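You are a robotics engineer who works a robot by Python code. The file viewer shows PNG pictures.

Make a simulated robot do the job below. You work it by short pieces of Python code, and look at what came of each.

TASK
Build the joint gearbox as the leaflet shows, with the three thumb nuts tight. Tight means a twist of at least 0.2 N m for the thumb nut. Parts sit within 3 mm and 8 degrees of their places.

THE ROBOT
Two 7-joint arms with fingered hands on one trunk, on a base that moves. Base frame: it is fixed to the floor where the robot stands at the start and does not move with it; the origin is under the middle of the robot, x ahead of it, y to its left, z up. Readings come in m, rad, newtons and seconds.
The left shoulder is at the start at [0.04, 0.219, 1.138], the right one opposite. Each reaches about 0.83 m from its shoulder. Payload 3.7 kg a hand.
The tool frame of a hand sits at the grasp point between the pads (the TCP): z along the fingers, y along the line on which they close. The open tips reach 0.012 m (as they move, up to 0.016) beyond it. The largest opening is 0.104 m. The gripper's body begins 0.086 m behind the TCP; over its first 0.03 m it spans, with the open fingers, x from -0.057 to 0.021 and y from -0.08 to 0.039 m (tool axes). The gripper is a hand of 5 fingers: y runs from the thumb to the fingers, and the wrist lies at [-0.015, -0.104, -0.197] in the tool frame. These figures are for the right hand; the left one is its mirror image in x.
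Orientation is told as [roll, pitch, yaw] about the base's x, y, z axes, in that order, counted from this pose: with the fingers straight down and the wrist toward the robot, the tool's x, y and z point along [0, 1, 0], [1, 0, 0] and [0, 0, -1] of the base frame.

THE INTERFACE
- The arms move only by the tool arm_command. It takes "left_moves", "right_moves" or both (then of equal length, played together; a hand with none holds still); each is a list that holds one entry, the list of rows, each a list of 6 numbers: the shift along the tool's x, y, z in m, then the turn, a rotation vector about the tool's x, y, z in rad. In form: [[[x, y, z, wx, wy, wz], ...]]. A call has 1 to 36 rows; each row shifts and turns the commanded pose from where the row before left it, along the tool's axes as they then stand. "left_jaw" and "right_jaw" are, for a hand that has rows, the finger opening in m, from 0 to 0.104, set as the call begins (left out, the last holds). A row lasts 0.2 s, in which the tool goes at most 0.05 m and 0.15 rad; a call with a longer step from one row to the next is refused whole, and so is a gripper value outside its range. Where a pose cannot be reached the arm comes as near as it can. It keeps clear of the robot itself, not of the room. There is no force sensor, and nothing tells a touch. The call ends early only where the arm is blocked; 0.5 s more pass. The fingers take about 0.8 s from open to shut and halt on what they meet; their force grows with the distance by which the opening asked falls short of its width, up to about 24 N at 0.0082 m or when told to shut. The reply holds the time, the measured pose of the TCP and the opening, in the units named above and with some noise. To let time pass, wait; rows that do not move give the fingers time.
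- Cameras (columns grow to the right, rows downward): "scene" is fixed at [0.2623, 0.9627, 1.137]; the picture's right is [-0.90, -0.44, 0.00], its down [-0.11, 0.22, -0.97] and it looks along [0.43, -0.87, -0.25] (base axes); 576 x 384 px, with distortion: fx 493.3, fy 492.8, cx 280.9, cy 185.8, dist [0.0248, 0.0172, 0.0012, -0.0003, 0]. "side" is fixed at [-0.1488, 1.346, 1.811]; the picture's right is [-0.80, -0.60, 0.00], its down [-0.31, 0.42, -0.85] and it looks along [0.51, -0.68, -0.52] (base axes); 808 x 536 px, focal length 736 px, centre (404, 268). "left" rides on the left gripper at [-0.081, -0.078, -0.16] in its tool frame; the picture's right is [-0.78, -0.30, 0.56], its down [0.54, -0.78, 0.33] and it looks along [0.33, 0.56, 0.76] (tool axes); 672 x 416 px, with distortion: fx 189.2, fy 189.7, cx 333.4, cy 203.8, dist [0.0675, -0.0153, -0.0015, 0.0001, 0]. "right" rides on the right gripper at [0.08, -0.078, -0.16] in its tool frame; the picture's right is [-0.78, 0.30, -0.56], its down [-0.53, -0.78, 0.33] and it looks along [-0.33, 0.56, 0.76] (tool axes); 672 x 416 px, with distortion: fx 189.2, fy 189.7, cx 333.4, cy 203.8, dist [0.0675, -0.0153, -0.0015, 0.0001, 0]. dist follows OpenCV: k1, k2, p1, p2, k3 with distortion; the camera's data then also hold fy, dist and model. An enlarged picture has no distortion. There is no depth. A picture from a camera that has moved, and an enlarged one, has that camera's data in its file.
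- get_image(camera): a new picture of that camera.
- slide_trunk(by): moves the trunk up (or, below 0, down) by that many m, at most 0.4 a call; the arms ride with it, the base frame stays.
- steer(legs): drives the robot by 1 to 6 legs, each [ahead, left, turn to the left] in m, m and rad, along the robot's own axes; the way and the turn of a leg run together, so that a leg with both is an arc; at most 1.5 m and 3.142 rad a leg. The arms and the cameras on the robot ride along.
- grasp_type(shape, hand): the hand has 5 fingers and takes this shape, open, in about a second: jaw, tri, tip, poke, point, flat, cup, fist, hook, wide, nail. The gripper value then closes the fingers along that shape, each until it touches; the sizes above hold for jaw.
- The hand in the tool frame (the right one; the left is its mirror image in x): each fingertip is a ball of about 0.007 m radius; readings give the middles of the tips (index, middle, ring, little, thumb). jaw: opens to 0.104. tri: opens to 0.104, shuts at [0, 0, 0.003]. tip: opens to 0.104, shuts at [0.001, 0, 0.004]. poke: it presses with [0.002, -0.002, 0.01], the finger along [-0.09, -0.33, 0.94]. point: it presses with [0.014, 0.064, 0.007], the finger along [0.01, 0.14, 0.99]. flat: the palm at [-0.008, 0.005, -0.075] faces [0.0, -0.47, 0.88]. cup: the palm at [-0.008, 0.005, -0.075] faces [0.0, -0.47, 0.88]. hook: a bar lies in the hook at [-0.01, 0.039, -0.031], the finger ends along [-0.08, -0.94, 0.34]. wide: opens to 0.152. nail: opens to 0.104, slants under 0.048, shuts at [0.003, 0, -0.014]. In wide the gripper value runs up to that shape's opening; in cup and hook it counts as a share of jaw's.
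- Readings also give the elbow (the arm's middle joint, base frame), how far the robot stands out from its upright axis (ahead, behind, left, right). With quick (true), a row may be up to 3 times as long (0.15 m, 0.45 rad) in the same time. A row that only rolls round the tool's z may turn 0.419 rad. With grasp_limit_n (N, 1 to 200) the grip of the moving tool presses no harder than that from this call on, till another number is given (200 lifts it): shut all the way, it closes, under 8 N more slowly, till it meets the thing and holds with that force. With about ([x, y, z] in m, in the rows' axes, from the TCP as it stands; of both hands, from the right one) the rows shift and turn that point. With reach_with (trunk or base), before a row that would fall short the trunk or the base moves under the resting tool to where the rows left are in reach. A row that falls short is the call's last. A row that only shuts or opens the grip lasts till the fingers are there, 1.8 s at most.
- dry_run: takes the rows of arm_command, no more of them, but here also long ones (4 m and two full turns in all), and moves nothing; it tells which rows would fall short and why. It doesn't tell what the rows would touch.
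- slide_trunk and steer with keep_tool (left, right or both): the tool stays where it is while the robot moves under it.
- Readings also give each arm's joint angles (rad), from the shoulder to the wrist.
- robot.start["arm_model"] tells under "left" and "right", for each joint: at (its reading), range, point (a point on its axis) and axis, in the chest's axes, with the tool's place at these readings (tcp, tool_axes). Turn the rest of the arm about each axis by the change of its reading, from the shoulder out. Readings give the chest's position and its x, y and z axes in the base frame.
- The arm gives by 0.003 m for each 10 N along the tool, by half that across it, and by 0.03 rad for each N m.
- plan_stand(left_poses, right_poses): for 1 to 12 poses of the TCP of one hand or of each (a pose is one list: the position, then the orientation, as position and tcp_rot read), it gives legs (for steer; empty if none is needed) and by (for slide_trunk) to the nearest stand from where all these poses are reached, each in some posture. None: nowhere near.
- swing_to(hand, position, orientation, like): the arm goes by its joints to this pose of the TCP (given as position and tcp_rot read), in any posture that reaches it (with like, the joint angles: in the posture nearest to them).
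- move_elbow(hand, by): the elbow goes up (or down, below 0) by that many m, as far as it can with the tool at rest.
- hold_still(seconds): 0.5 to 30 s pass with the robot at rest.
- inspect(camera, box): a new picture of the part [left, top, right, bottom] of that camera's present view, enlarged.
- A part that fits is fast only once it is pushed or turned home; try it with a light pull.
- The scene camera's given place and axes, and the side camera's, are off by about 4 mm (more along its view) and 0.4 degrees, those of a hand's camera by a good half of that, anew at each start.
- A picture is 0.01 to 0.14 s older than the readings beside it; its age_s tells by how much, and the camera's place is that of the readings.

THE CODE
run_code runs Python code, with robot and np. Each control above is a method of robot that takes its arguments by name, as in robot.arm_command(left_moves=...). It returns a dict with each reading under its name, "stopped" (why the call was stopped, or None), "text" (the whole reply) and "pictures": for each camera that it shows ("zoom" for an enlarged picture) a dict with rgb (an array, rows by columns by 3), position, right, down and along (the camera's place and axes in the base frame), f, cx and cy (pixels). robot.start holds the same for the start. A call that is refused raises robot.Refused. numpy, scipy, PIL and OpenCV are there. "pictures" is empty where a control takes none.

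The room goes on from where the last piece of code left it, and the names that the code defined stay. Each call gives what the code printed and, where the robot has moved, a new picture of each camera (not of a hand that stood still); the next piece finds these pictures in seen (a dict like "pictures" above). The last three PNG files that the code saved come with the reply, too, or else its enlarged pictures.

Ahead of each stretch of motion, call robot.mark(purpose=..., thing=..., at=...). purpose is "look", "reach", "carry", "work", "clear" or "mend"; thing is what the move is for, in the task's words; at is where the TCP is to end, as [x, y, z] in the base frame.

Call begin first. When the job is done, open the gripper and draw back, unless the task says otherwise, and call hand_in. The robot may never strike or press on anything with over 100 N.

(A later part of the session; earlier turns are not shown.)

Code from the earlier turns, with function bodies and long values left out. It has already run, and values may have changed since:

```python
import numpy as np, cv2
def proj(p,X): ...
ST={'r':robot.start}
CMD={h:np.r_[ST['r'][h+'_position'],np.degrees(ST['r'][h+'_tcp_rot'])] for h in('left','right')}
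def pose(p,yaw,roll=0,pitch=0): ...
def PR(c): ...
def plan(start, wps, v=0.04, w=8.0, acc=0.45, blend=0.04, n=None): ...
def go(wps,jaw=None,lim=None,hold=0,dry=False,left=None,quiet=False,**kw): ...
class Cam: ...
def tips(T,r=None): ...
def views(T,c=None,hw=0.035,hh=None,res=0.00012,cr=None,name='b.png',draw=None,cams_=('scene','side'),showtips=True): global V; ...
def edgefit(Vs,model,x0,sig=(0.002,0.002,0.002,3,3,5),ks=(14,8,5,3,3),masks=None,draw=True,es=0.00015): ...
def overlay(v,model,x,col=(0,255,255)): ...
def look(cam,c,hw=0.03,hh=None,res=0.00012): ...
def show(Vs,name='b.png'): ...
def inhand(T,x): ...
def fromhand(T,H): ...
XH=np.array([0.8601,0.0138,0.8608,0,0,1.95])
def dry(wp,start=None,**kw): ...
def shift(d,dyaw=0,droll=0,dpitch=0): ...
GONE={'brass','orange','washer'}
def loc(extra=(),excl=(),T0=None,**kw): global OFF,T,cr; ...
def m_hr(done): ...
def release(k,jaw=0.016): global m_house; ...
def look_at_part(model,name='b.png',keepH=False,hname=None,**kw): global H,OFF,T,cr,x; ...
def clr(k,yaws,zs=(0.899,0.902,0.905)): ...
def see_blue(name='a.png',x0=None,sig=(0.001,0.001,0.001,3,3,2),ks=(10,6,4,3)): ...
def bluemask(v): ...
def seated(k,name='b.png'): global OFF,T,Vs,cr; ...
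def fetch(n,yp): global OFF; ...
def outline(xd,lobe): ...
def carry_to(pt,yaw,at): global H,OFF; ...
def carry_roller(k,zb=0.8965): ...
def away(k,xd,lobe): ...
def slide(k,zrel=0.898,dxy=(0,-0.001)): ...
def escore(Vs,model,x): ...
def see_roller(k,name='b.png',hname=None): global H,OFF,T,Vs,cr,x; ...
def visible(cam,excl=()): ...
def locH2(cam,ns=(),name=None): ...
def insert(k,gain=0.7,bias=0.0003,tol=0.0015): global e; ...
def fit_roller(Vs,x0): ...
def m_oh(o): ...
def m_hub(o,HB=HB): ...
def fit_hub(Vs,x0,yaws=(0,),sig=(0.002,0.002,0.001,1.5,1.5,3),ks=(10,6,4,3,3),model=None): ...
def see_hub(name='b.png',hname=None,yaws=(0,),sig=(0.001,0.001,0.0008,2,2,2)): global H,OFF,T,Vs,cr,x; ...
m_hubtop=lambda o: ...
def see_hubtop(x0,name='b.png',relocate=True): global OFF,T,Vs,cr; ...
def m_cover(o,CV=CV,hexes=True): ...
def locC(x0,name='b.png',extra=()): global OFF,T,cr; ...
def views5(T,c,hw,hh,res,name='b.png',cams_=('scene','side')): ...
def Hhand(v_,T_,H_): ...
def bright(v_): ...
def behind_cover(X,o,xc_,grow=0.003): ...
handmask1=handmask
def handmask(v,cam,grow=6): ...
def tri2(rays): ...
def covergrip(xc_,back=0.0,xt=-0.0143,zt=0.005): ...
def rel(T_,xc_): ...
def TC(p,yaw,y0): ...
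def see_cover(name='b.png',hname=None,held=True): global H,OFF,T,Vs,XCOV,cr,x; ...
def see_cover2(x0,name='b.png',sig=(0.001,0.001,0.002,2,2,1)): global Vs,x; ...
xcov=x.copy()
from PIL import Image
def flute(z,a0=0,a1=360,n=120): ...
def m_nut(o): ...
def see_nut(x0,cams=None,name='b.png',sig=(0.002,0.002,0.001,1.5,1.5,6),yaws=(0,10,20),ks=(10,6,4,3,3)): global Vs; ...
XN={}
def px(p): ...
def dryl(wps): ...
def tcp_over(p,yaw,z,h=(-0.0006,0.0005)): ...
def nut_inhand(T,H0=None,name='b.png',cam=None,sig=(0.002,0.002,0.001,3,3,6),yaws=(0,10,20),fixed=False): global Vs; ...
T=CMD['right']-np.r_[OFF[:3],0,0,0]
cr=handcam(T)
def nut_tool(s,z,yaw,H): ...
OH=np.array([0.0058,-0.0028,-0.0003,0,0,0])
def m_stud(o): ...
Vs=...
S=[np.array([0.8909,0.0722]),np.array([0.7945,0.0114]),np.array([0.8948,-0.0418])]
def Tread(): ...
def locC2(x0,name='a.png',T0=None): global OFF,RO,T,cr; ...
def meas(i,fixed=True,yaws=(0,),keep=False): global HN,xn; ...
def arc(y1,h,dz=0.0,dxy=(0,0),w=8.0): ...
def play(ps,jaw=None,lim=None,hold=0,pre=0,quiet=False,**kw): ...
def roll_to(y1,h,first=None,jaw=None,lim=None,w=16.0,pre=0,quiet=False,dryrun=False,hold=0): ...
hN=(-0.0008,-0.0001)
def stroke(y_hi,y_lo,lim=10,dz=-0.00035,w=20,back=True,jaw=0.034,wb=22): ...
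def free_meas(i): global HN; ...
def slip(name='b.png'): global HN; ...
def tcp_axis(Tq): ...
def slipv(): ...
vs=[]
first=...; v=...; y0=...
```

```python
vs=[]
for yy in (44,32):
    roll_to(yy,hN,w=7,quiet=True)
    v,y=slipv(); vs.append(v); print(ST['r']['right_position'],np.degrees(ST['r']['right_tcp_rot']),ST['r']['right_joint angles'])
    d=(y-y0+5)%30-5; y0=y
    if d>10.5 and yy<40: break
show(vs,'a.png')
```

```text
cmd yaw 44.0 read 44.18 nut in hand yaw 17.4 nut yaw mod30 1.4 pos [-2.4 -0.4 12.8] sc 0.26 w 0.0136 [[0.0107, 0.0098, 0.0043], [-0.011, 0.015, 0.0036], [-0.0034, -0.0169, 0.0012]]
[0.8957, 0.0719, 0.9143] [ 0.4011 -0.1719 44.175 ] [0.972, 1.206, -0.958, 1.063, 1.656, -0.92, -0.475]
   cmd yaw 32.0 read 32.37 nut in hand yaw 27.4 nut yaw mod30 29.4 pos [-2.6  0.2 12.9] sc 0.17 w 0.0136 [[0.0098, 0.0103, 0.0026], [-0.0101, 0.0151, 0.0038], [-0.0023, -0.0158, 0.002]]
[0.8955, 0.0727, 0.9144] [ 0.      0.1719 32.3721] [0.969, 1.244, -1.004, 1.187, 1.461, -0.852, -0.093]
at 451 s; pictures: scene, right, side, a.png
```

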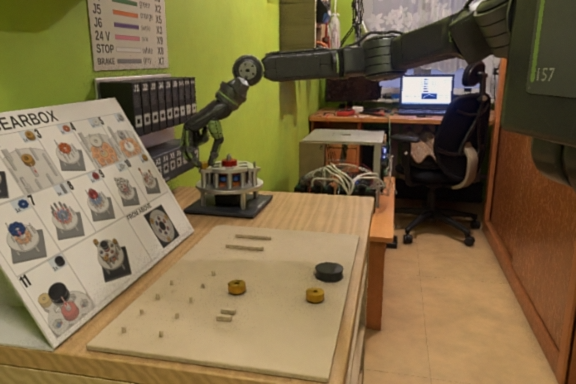

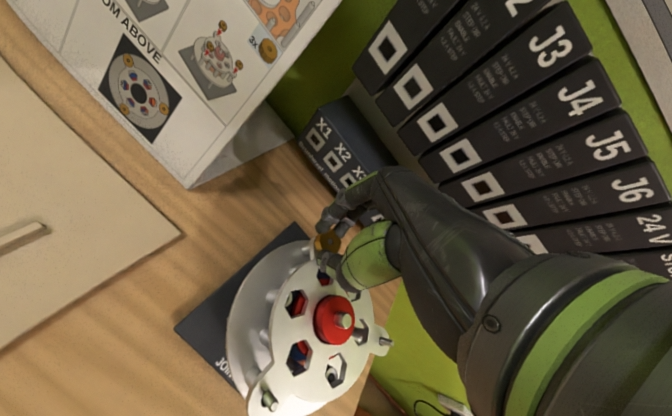

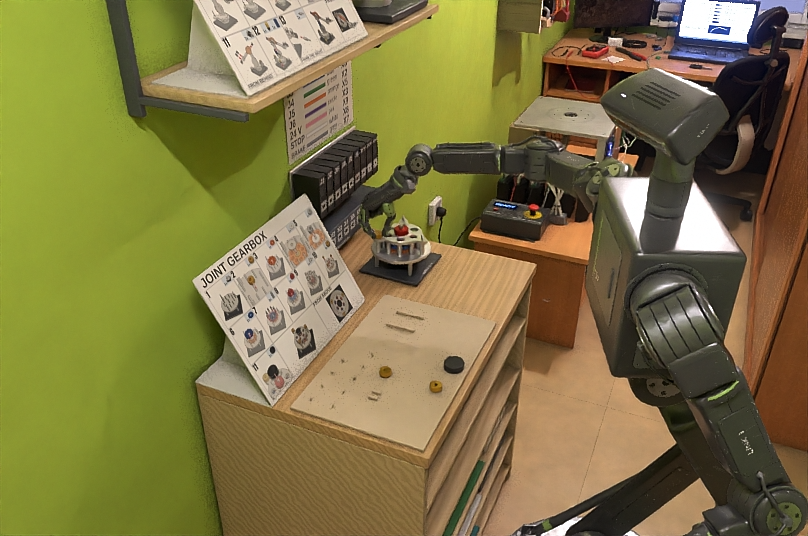

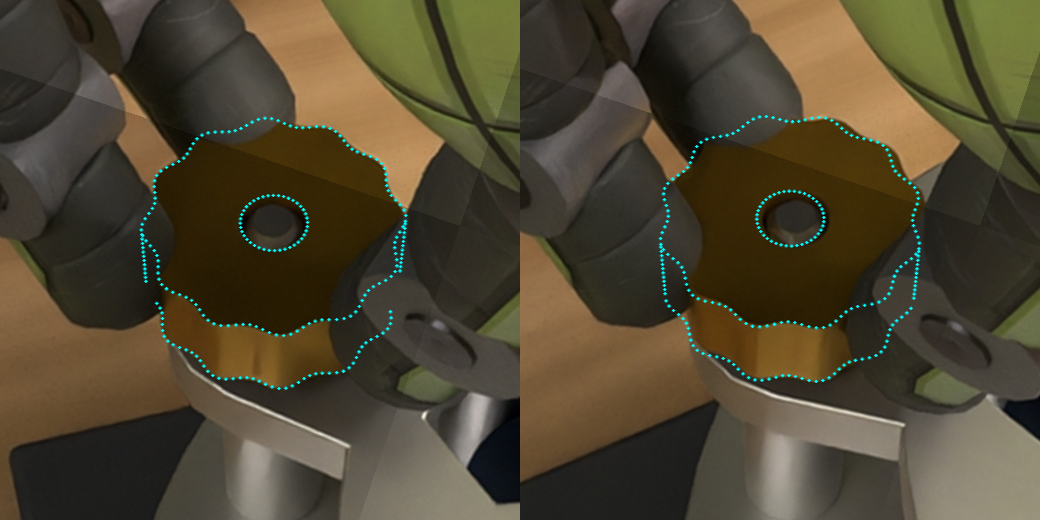

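```python
r0=ST['r']; locC2(xcov,None); T_load=T.copy()
robot.mark(purpose='clear',thing='thumb nut',at=[S[0][0],S[0][1],0.96])
r=go([],hold=1,jaw=0.038)
print(np.array(r['right_joint angles'])-r0['right_joint angles'], np.degrees(np.array(r['right_tcp_rot'])-r0['right_tcp_rot']), np.array(r['right_position'])-r0['right_position'])
e=free_meas(0); print(T-T_load)
```

```text
T [ 0.8893  0.0747  0.9149 -0.0531 -0.0234 32.3099] cmd-T [ 7.55 -4.66  0.18  0.05  0.02 -0.31] read-T [ 6.19 -2.03 -0.5 ] score 0.32
t 453.3 stop None pos [0.8963, 0.0709, 0.9141] rpy [ 0.    0.11 31.86] w 0.0387 q [0.969, 1.248, -1.004, 1.189, 1.452, -0.85, -0.082] chest [0.1417, 0.2276, 1.1956]
  rows 1 cmd [ 0.8969  0.0701  0.9151  0.      0.     32.    ] tips [[0.0088, 0.025, 0.0037], [-0.0086, 0.0263, 0.0043], [0.0002, -0.0267, 0.0034]]
[ 0.     0.004  0.     0.002 -0.009  0.002  0.011] [ 0.     -0.0573 -0.5157] [ 0.0008 -0.0018 -0.0003]
T [ 0.8903  0.0728  0.9147 -0.1291 -0.0524 31.8392] cmd-T [ 6.52 -2.77  0.39  0.13  0.05  0.16] read-T [ 5.97 -1.94 -0.59] score 0.3
T [ 0.8903  0.0729  0.9147 -0.1305 -0.049  31.8305] cmd-T [ 6.51 -2.79  0.37  0.13  0.05  0.17] read-T [ 5.96 -1.95 -0.61] score 0.3
nut [ 0.8909  0.072   0.9019 -0.2015 -0.3028 -3.0659] 0.42 in hand [-0.9848  0.0463 12.8353]
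nut - stud [0.0213 0.021 ] collar over cover -0.12
[ 0.001  -0.0019 -0.0002 -0.0774 -0.0256 -0.4794]
at 453 s; pictures: scene, right, side, b.png
```

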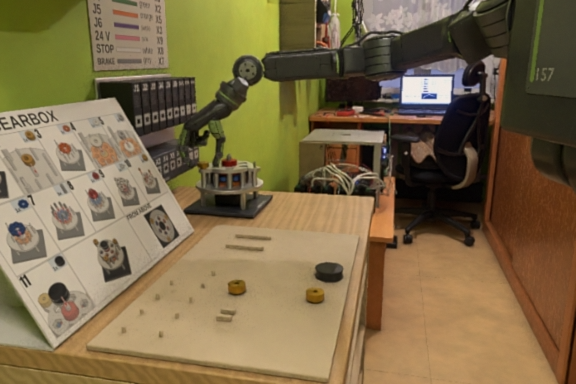

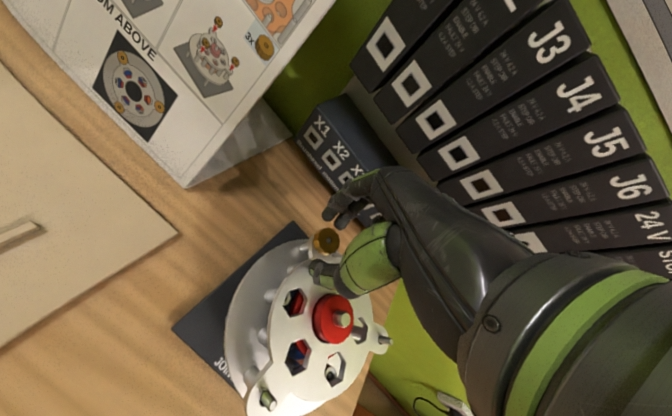

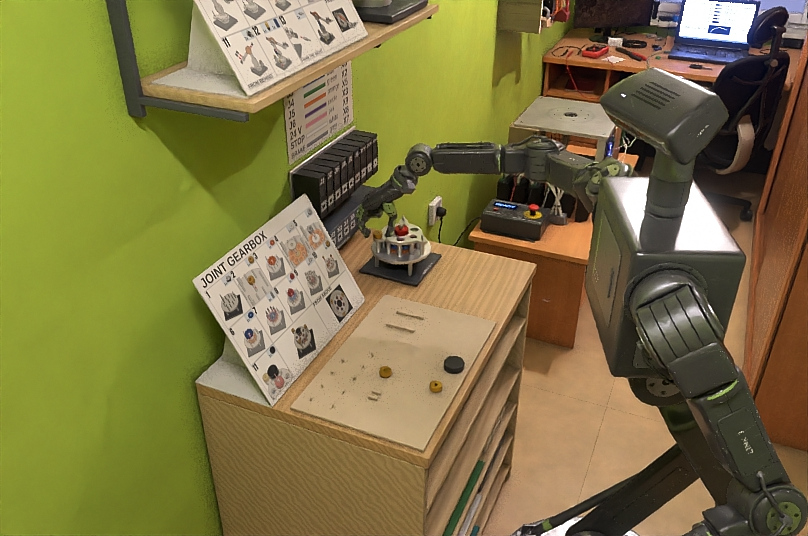

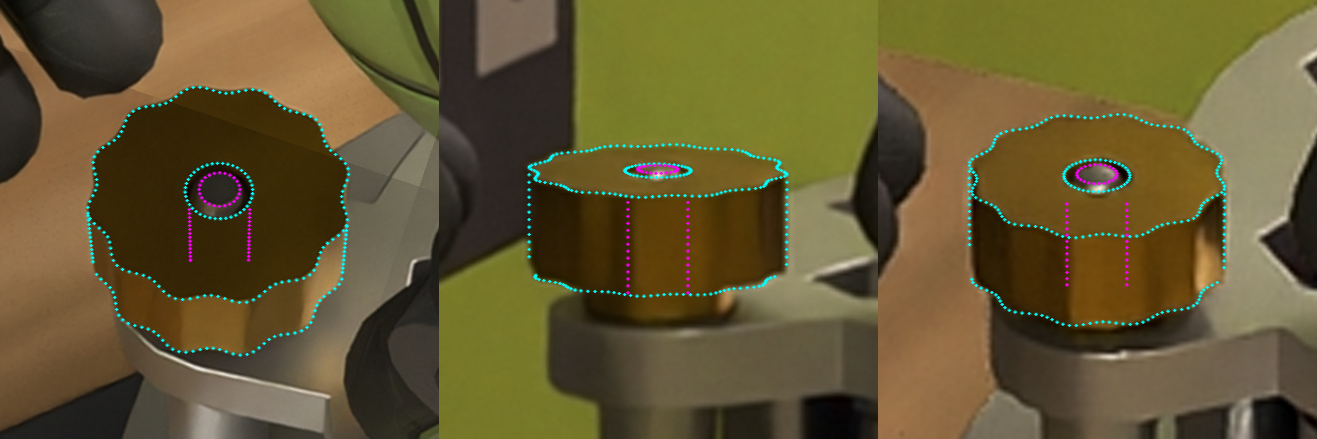

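```python
GONE.add('nutA')
OM=np.array([0.0046,-0.0014,0.0002,0,0,0])
for yaw in (52,82):
    tg=tcp_over(XN['nutB'],yaw,0.8222); up=CMD['right'].copy(); up[2]=0.975
    hv=tg+OM; hv[2]=0.90
    print(yaw,dry([up,hv,(tg+OM,0.015)],blend=[0.04,0.05]))
s=S[1]
for y0,y1 in [(75,-120),(85,-120),(95,-130),(75,-140)]:
    print(y0,y1,dryl([pose([0.83,0.06,0.97],y0)+OH,pose([s[0],s[1],0.915],y0)+OH,pose([s[0],s[1],0.915],y1)+OH,pose([s[0],s[1],0.915],y0)+OH]))
print([j['range'] for j in robot.start['arm_model']['right']['joints']] if 'joints' in robot.start['arm_model']['right'] else robot.start['arm_model']['right'])
show([look(Cam('side'),XH[:3]+[0,0,0.04],0.1,0.08,res=0.0003)])
```

```text
52 (18, 'every row is in reach')
82 (18, 'every row is in reach')
75 -120 (25, 'every row is in reach')
85 -120 (27, 'every row is in reach')
95 -130 (30, 'every row is in reach')
75 -140 (27, 'every row is in reach')
{'at': [1.86052, 0.21555, -1.30865, 1.84394, -1.8675, 1.82945, -1.5975], 'range': [[-1.15192, 2.96706], [-0.40143, 2.56563], [-2.56563, 2.56563], [0.03491, 2.51327], [-2.86234, 2.86234], [-2.00713, 2.00713], [-3.00197, 3.00197]], 'point': [[0.0383, -0.1528, 0.0004], [0.0383, -0.2213, 0.0002], [0.1273, -0.2417, 0.0269], [0.3375, -0.2705, 0.0952], [0.3437, -0.179, 0.1231], [0.3171, 0.0133, 0.1674], [0.3503, 0.0134, 0.1235]], 'axis': [[0.0, -1.0, -0.0019], [0.2871, 0.0018, -0.9579], [0.9357, -0.2145, 0.28], [-0.3304, -0.2548, 0.9088], [-0.1335, 0.9658, 0.2223], [-0.7969, 0.0287, -0.6035], [0.6037, 0.0021, -0.7972]], 'slides': [False, False, False, False, False, False, False], 'tcp': [0.4221, 0.0288, -0.0296], 'tool_axes': [[0.0003, 1.0, 0.0029], [1.0, -0.0003, 0.0024], [0.0024, 0.0029, -1.0]]}
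at 453 s; pictures: scene, side, b.png
```

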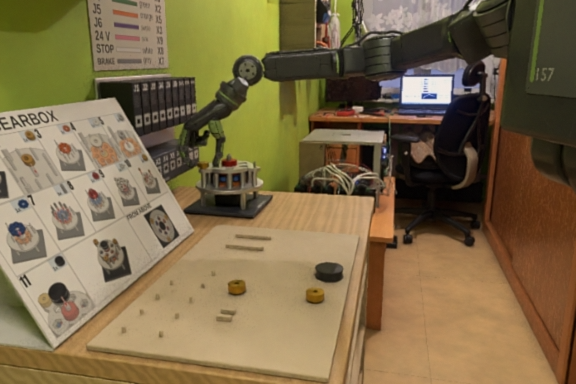

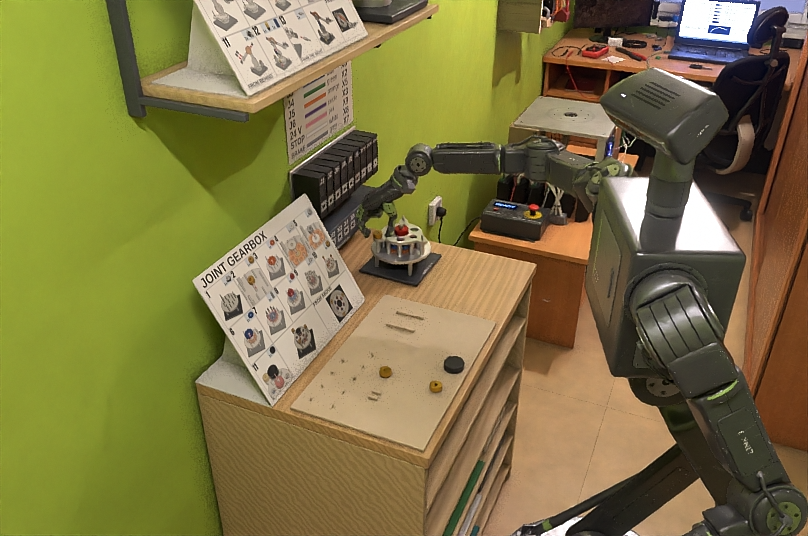

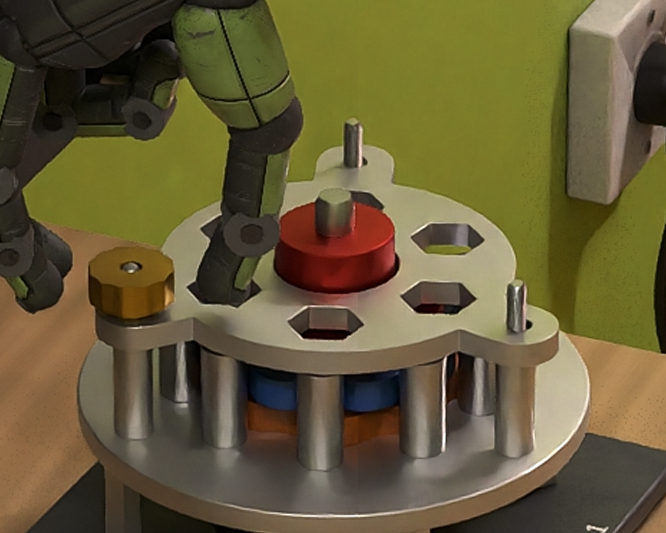

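```python
robot.mark(purpose='reach',thing='thumb nut',at=[0.6077,0.4011,0.822])
OM=np.array([0.0050,-0.0018,0.0004,0,0,0])
tg=tcp_over(XN['nutB'],82,0.8228); up=CMD['right'].copy(); up[2]=0.975
hv=tg+OM; hv[2]=0.90
go([up,hv,(tg+OM,0.015)],blend=[0.04,0.05])
OFF=OM.copy()
T=loc(extra=['nutB']); print('target',tg)
views(T,np.array([0.6077,0.4011,0.822]),0.035,res=0.00012,cr=cr)
```

```text
t 458.0 stop None pos [0.6127, 0.4039, 0.8234] rpy [ 0.06  0.   81.76] w 0.0387 q [0.885, 0.766, -1.22, 1.728, 1.026, -0.853, 0.086] chest [0.14, 0.2294, 1.1982]
  rows 18 cmd [ 0.612   0.3989  0.8232  0.      0.     82.    ] tips [[0.0088, 0.025, 0.0037], [-0.0086, 0.0263, 0.0043], [0.0002, -0.0267, 0.0034]]
{'nutC': 0.09, 'nutB': 0.07} 
 T [ 0.6073  0.4042  0.8228  0.0523 -0.0464 81.7139] cmd-T [ 4.721  -5.2494  0.3869 -0.0523  0.0464  0.2861]
target [ 0.607   0.4007  0.8228  0.      0.     82.    ]
at 458 s; pictures: scene, right, side, b.png
```

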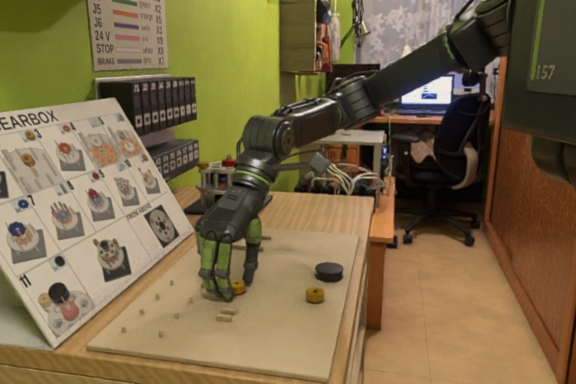

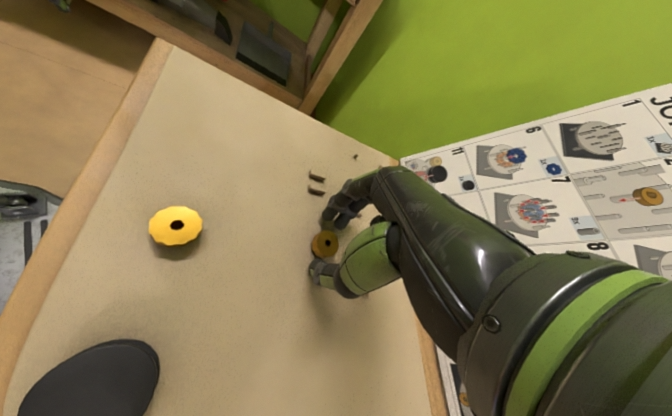

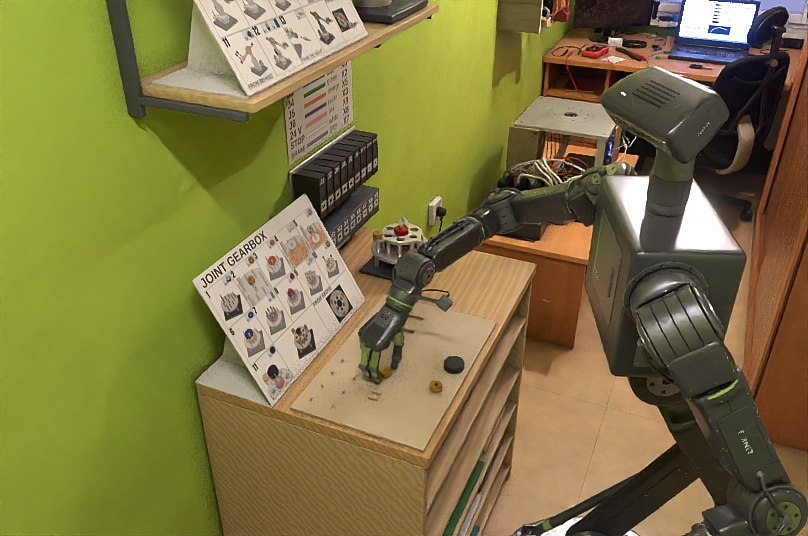

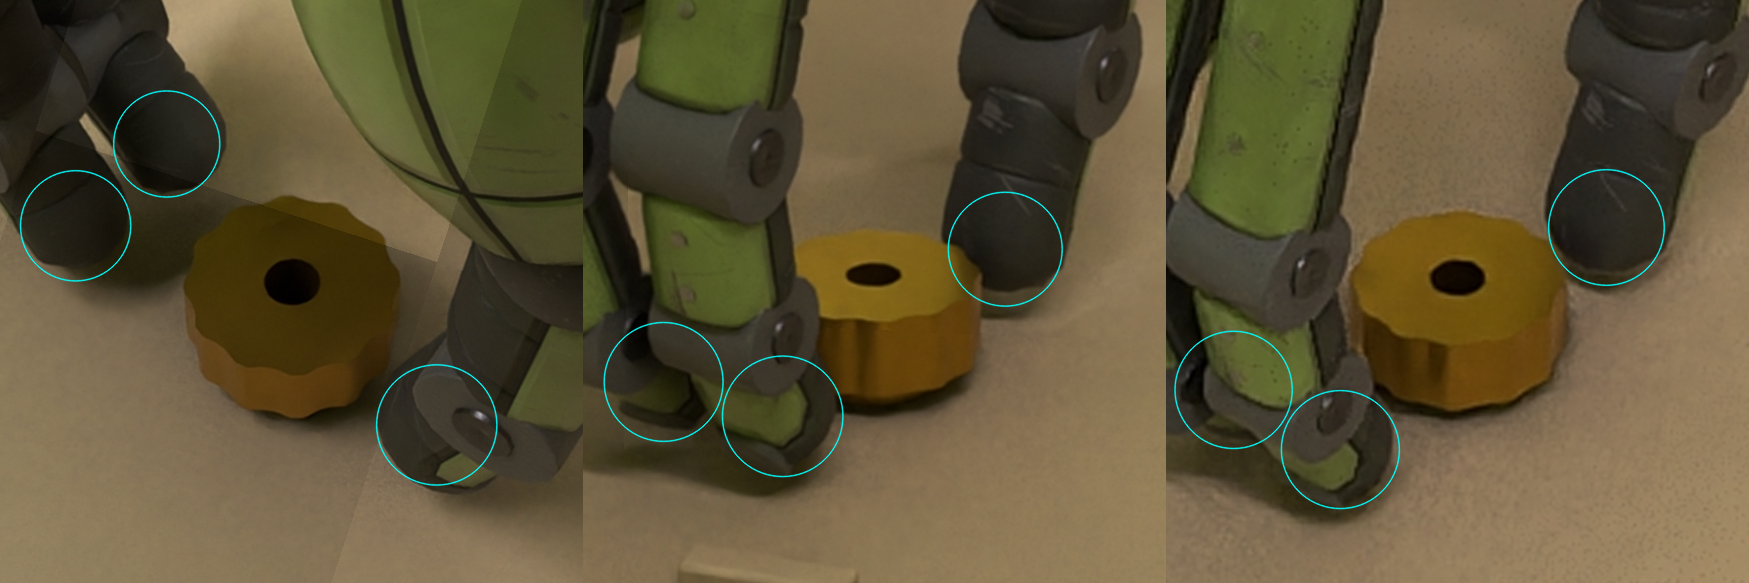

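```python
H0=inhand(tg,XN['nutB'])
go([shift([0,-0.0022,-0.0003])],v=0.006,hold=2,jaw=0.0,lim=9)
T=loc(excl=['nutB'],T0=Tread()-np.array([0.0054,-0.0003,0.0006,0,0,0]))
xn,HN=nut_inhand(T,H0,cam=cr,fixed=True)
```

```text
t 459.3 stop None pos [0.6138, 0.3995, 0.8227] rpy [ 0.06  0.   81.76] w 0.0205 q [0.883, 0.777, -1.218, 1.735, 1.03, -0.852, 0.084] chest [0.14, 0.2293, 1.1982]
  rows 4 cmd [ 0.612   0.3967  0.8229  0.      0.     82.    ] tips [[0.009, 0.0163, 0.004], [-0.0092, 0.0157, 0.0048], [0.0002, -0.0186, 0.0024]]
{'nutC': 0.01} 
 T [ 0.6078  0.4011  0.8224  0.0831 -0.0357 81.7598] cmd-T [ 4.2297 -4.3486  0.4591 -0.0831  0.0357  0.2402]
nut [ 0.608   0.4004  0.8101 -1.3937  1.4794 25.5729] 0.06 in hand [-0.279  -0.6555 12.3731]
at 459 s; pictures: scene, right, side, b.png
```

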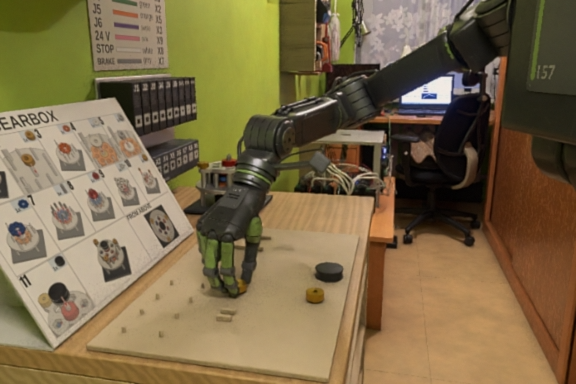

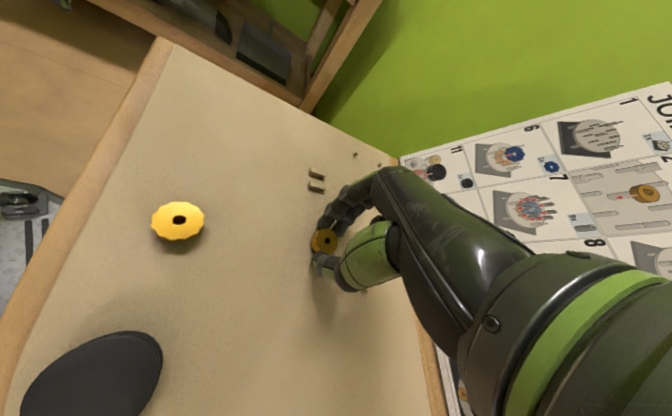

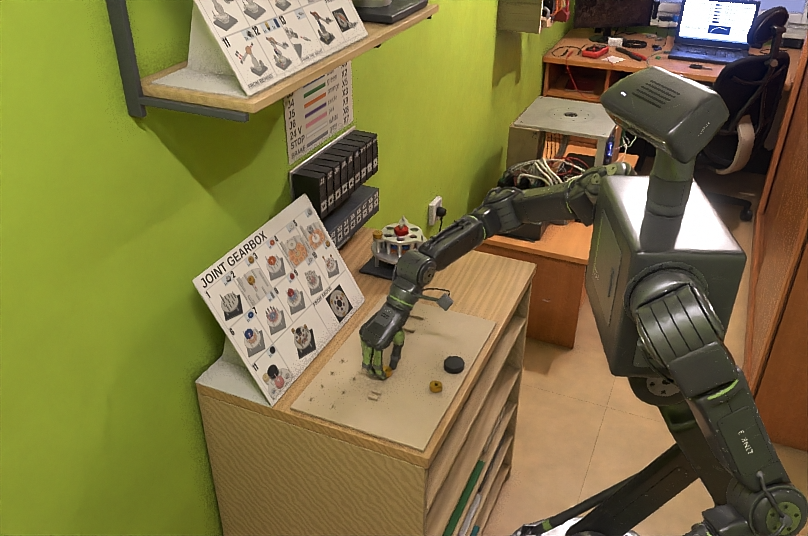

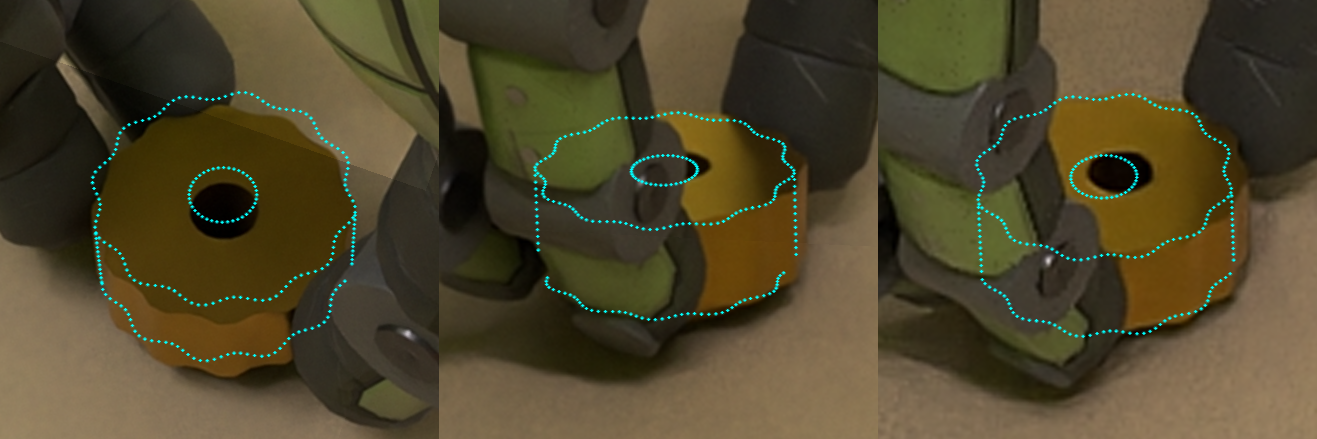

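```python
def nut_find(T,H0,cam,fixed=True,name='b.png',rng=0.002):
    global Vs
    x0=fromhand(T,H0); x0[3:5]=0; c=x0[:3]+[0,0,0.009]
    v=look(cam,c,0.022,res=0.0001); Vs=[v]+([look(Cam(n),c,0.022,res=0.0001) for n in('scene','side')] if fixed else [])
    best=[]; mk=[handmask1(v,cam,3)]
    for dx,dy in [(0,0),(rng,0),(-rng,0),(0,rng),(0,-rng)]:
        for dw in (0,15):
            xx=edgefit([v],m_nut,x0+[dx,dy,0,0,0,dw],sig=(0.002,0.002,0.0005,1,1,8),ks=(14,8,4),masks=mk,draw=False); best.append((escore([v],m_nut,xx),xx))
    sc,xx=max(best,key=lambda t:t[0])
    xx=edgefit(Vs,m_nut,xx,sig=(0.002,0.002,0.001,3,3,6),ks=(6,4,3,3),masks=mk+[None]*(len(Vs)-1),draw=True)
    if name: show(Vs,name)
    H=inhand(T,xx); print('nut',xx,round(escore([v],m_nut,xx),2),'in hand',H[0]*1000); return xx,H
xn,HN=nut_find(T,H0,cr)
```

```text
nut [ 0.6068  0.3994  0.8099 -1.7793  0.4219  6.4851] 0.34 in hand [ 0.7531 -1.8076 12.5188]
at 459 s; pictures: b.png
```

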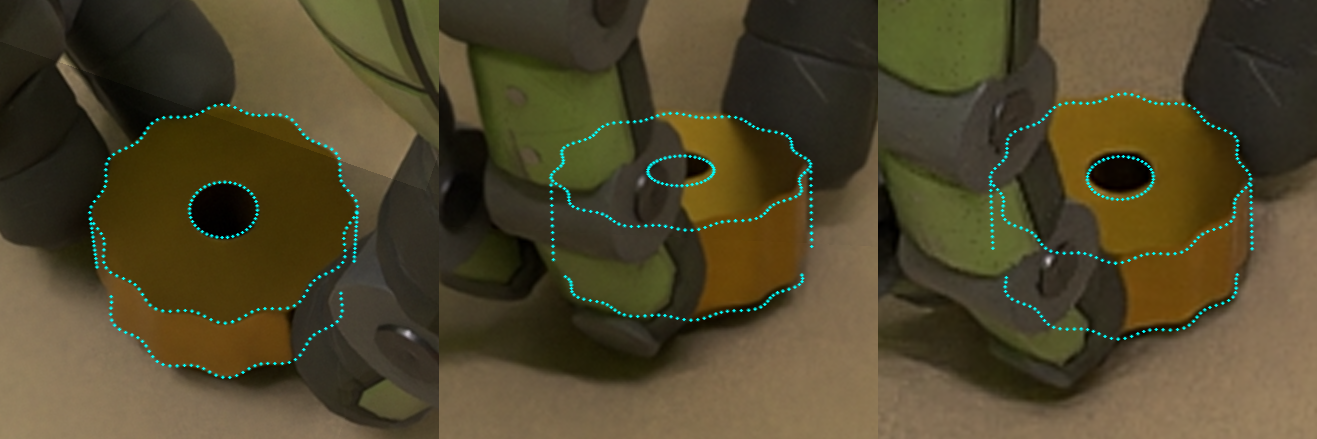

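```python
robot.mark(purpose='carry',thing='thumb nut',at=[S[1][0],S[1][1],0.917])
HN=(np.array([-0.0003,-0.0008,0.0118]),HN[1])
OH=np.array([0.0063,-0.0032,0.0005,0,0,0])
a=CMD['right'].copy(); a[2]=0.93
h=nut_tool(S[1],0.916+0.005,85,HN)+OH; b=h.copy(); b[2]=0.975; b2=b.copy(); b2[:2]+=[-0.06,0.09]; b2[5]=84.5
wps=[a,b2,b,(h,0.012)]; bl=[0.06,0.05,0.025]
print(dry(wps,blend=bl))
ps=plan(CMD['right'],wps,blend=bl); play(ps,pre=1,jaw=0.0,lim=9)
GONE.add('nutB'); OFF=OH.copy()
locC2(xcov,'a.png'); xn,HN=nut_find(T,HN,cr,name=None)
e=meas(1)
```

```text
(17, 'every row is in reach')
t 464.1 stop None pos [0.7994, 0.0101, 0.9327] rpy [-0.06 -0.11 84.86] w 0.0179 q [0.827, 1.414, -0.901, 1.129, 2.133, -1.262, -1.335] chest [0.1416, 0.2272, 1.1996]
  rows 18 cmd [ 0.8006  0.009   0.9333  0.      0.     85.    ] tips [[0.0088, 0.0158, 0.0039], [-0.0077, 0.0145, 0.0044], [-0.0004, -0.0178, 0.0022]]
T [ 0.7932  0.0129  0.9333 -0.1024 -0.2397 84.8   ] cmd-T [ 7.4  -3.84 -0.04  0.1   0.24  0.2 ] read-T [ 6.23 -2.76 -0.64] score 0.19
nut [ 0.7924  0.0117  0.9212  1.3609  0.2598 11.6974] 0.22 in hand [ 0.7023 -1.2602 12.1474]
T [ 0.7932  0.0128  0.9333 -0.0965 -0.2392 84.8086] cmd-T [ 7.4  -3.82 -0.04  0.1   0.24  0.19] read-T [ 6.23 -2.74 -0.64] score 0.19
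nut [ 0.7934  0.0129  0.9206  4.4705 -4.0513 13.5465] 0.18 in hand [-0.1612  0.0612 12.7346]
nut - stud [-1.1345  1.5404] collar over cover 18.6
at 464 s; pictures: scene, right, side, a.png, b.png
```

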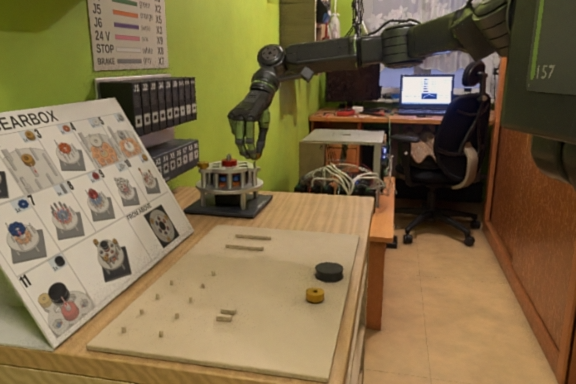

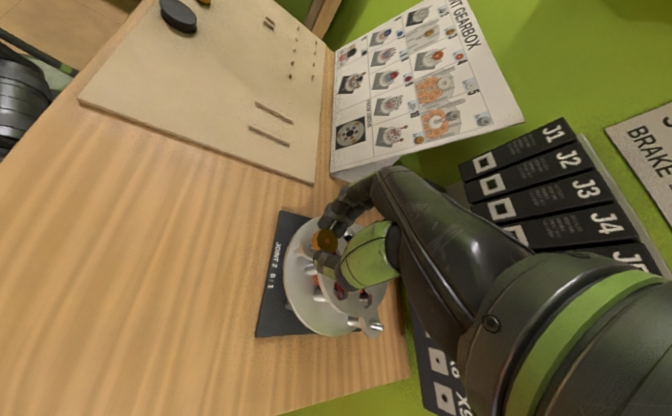

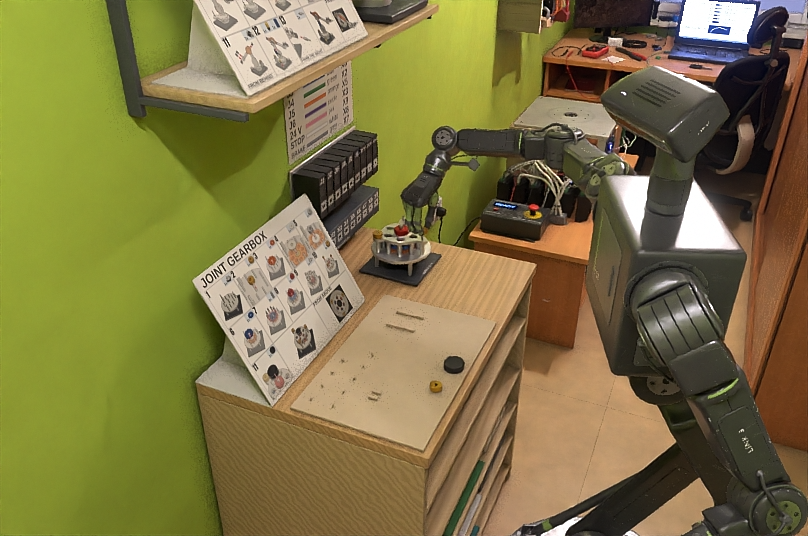

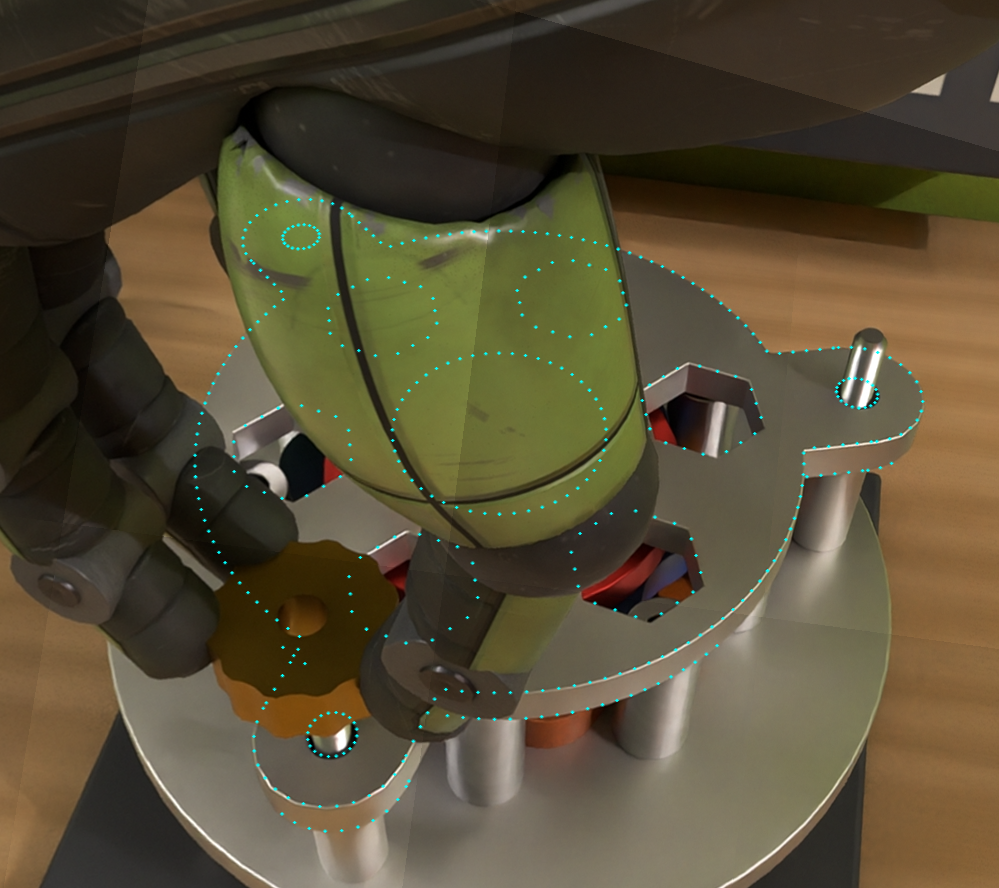

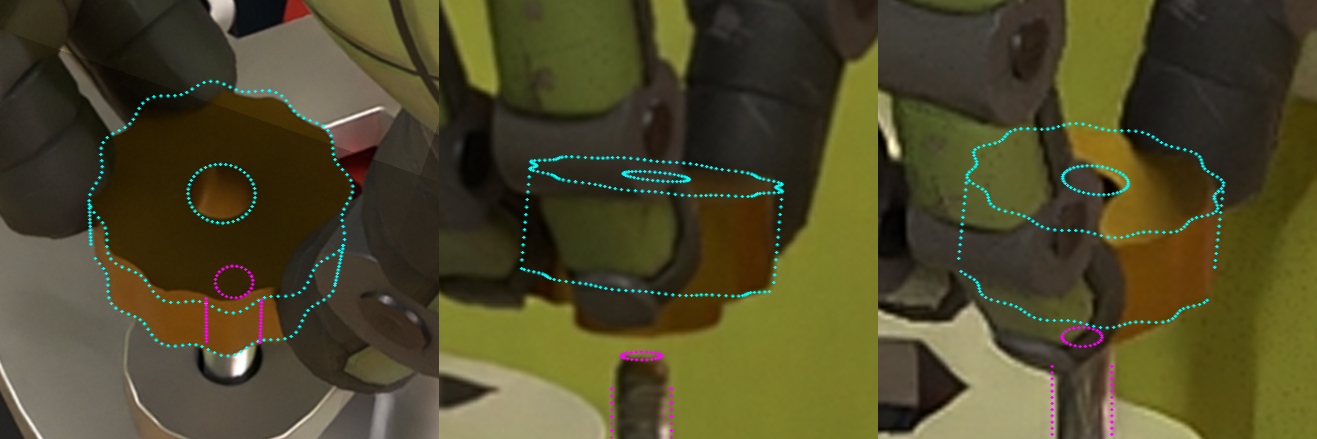

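```python
def brassmask(v,grow=7):
    im=cv2.GaussianBlur(v['raw'].astype(np.float32),(0,0),1.5); R_,G_,B_=im[...,0],im[...,1],im[...,2]
    m=((R_-B_)>0.62*R_)&(R_>28)&(R_>G_*1.02)&(G_>0.4*R_)
    m=cv2.morphologyEx(m.astype(np.uint8),cv2.MORPH_OPEN,np.ones((5,5),np.uint8))
    v['brass']=m
    return cv2.dilate(m,cv2.getStructuringElement(cv2.MORPH_ELLIPSE,(2*grow+1,2*grow+1)))
def handsil(v,T,r=None):
    "rough silhouette of the three fingers' last links"
    m=np.zeros(v['raw'].shape[:2],np.uint8); tp=tips(T)[[0,1,4]]; p,R=PR(T)
    for k,X in enumerate(tp):
        d=R@np.array([0,0.5 if k<2 else -0.45,-0.87])
        for u in np.linspace(0,0.035,12):
            Y=X+d*u; q=proj(v,Y[None])[0]; rr=(0.0085+0.06*u)*v['f']/np.dot(Y-v['position'],v['along'])
            if np.dot(Y-v['position'],v['along'])<np.dot(p+R@[0,0,0.003]-v['position'],v['along'])+0.002: cv2.circle(m,(int(q[0]),int(q[1])),int(rr),1,-1)
    return m
def mkmask(m):
    H,W=m.shape
    return lambda q,X: m[np.clip(q[:,1].astype(int),0,H-1),np.clip(q[:,0].astype(int),0,W-1)]>0
def nut_find2(T,H0,cam,name='b.png',stud=None,tilt=3):
    global Vs
    x0=fromhand(T,H0); x0[3:5]=0; c=x0[:3]+[0,0,0.009]
    Vs=[look(cam,c,0.022,res=0.0001)]+[look(Cam(n),c,0.022,res=0.0001) for n in('scene','side')]; v=Vs[0]
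    ms=[brassmask(w,12)&(1-handsil(w,T)) for w in Vs]; mk=[mkmask(m) for m in ms]; best=[]
    for dx,dy in [(0,0),(0.0012,0),(-0.0012,0),(0,0.0012),(0,-0.0012)]:
        for dw in (0,15):
            xx=edgefit([v],m_nut,x0+[dx,dy,0,0,0,dw],sig=(0.002,0.002,0.0005,tilt,tilt,8),ks=(12,7,4),masks=mk[:1],draw=False); best.append((escore([v],m_nut,xx),xx))
    sc,x1=max(best,key=lambda t:t[0])
    xx=edgefit(Vs,m_nut,x1,sig=(0.001,0.001,0.001,2,2,4),ks=(8,5,3,3),masks=mk,draw=True)
    if stud is not None:
        for w in Vs: overlay(w,m_stud,np.r_[S[stud],0.916,0,0,0],(255,0,255))
    if name: Image.fromarray(np.vstack([np.hstack([w['rgb'] for w in Vs]),np.hstack([w['raw']*(0.5+0.7*m[...,None]) for w,m in zip(Vs,ms)]).clip(0,255).astype(np.uint8)])).save(name)
    H=inhand(T,xx); print('hand only',x1,round(sc,2)); print('nut',xx,round(escore([v],m_nut,xx),2),'in hand',H[0]*1000)
    if stud is not None: print('nut - stud',(xx[:2]-S[stud])*1000,'collar over cover',round((xx[2]-0.902)*1000,2))
    return xx,H
HN=(np.array([0.0,-0.0008,0.012]),HN[1])
xn,HN=nut_find2(T,HN,cr,stud=1)
```

```text
hand only [ 0.7924  0.0116  0.9209 -0.5238  1.3364 11.5425] 0.28
nut [ 0.7931  0.0121  0.9198 -0.5241  1.0327 11.4   ] 0.28 in hand [ 0.0388 -0.8467 13.5769]
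nut - stud [-1.4141  0.6576] collar over cover 17.76
at 464 s; pictures: b.png
```

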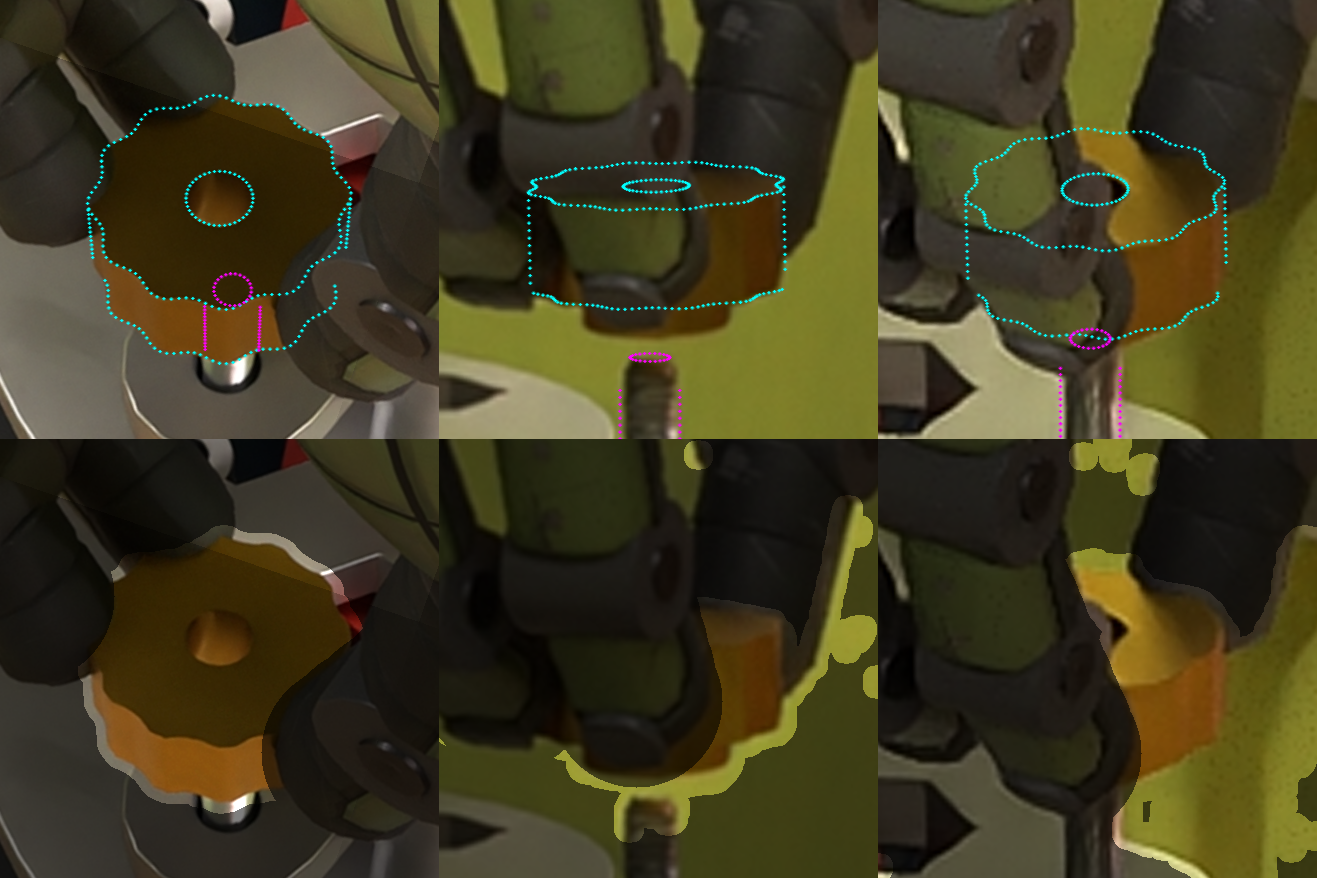

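```python
def meas2(i):
    global xn,HN
    locC2(xcov,None); xn,HN=nut_find2(T,HN,cr,stud=i); return xn[:2]-S[i]
go([shift([0.0007,-0.0002,-0.0027])],v=0.003)
e=meas2(1)
```

```text
t 464.9 stop None pos [0.8002, 0.0105, 0.9311] rpy [ 0.06 -0.11 84.86] w 0.0173 q [0.824, 1.407, -0.901, 1.119, 2.133, -1.262, -1.342] chest [0.1416, 0.2272, 1.1996]
  rows 3 cmd [ 0.8013  0.0088  0.9306  0.      0.     85.    ] tips [[0.0079, 0.0146, 0.0039], [-0.0077, 0.0145, 0.0044], [-0.0002, -0.0175, 0.0032]]
T [ 0.7941  0.0128  0.9308 -0.0661 -0.2401 84.8012] cmd-T [ 7.13 -4.01 -0.2   0.07  0.24  0.2 ] read-T [ 6.06 -2.33  0.3 ] score 0.2
hand only [0.7939 0.0122 0.9172 0.4531 0.689  9.8427] 0.27
nut [ 0.7941  0.0125  0.9169  1.0017  0.8401 10.0928] 0.27 in hand [ 0.0571 -0.4371 13.8827]
nut - stud [-0.4373  1.0568] collar over cover 14.91
at 465 s; pictures: scene, side, b.png
```

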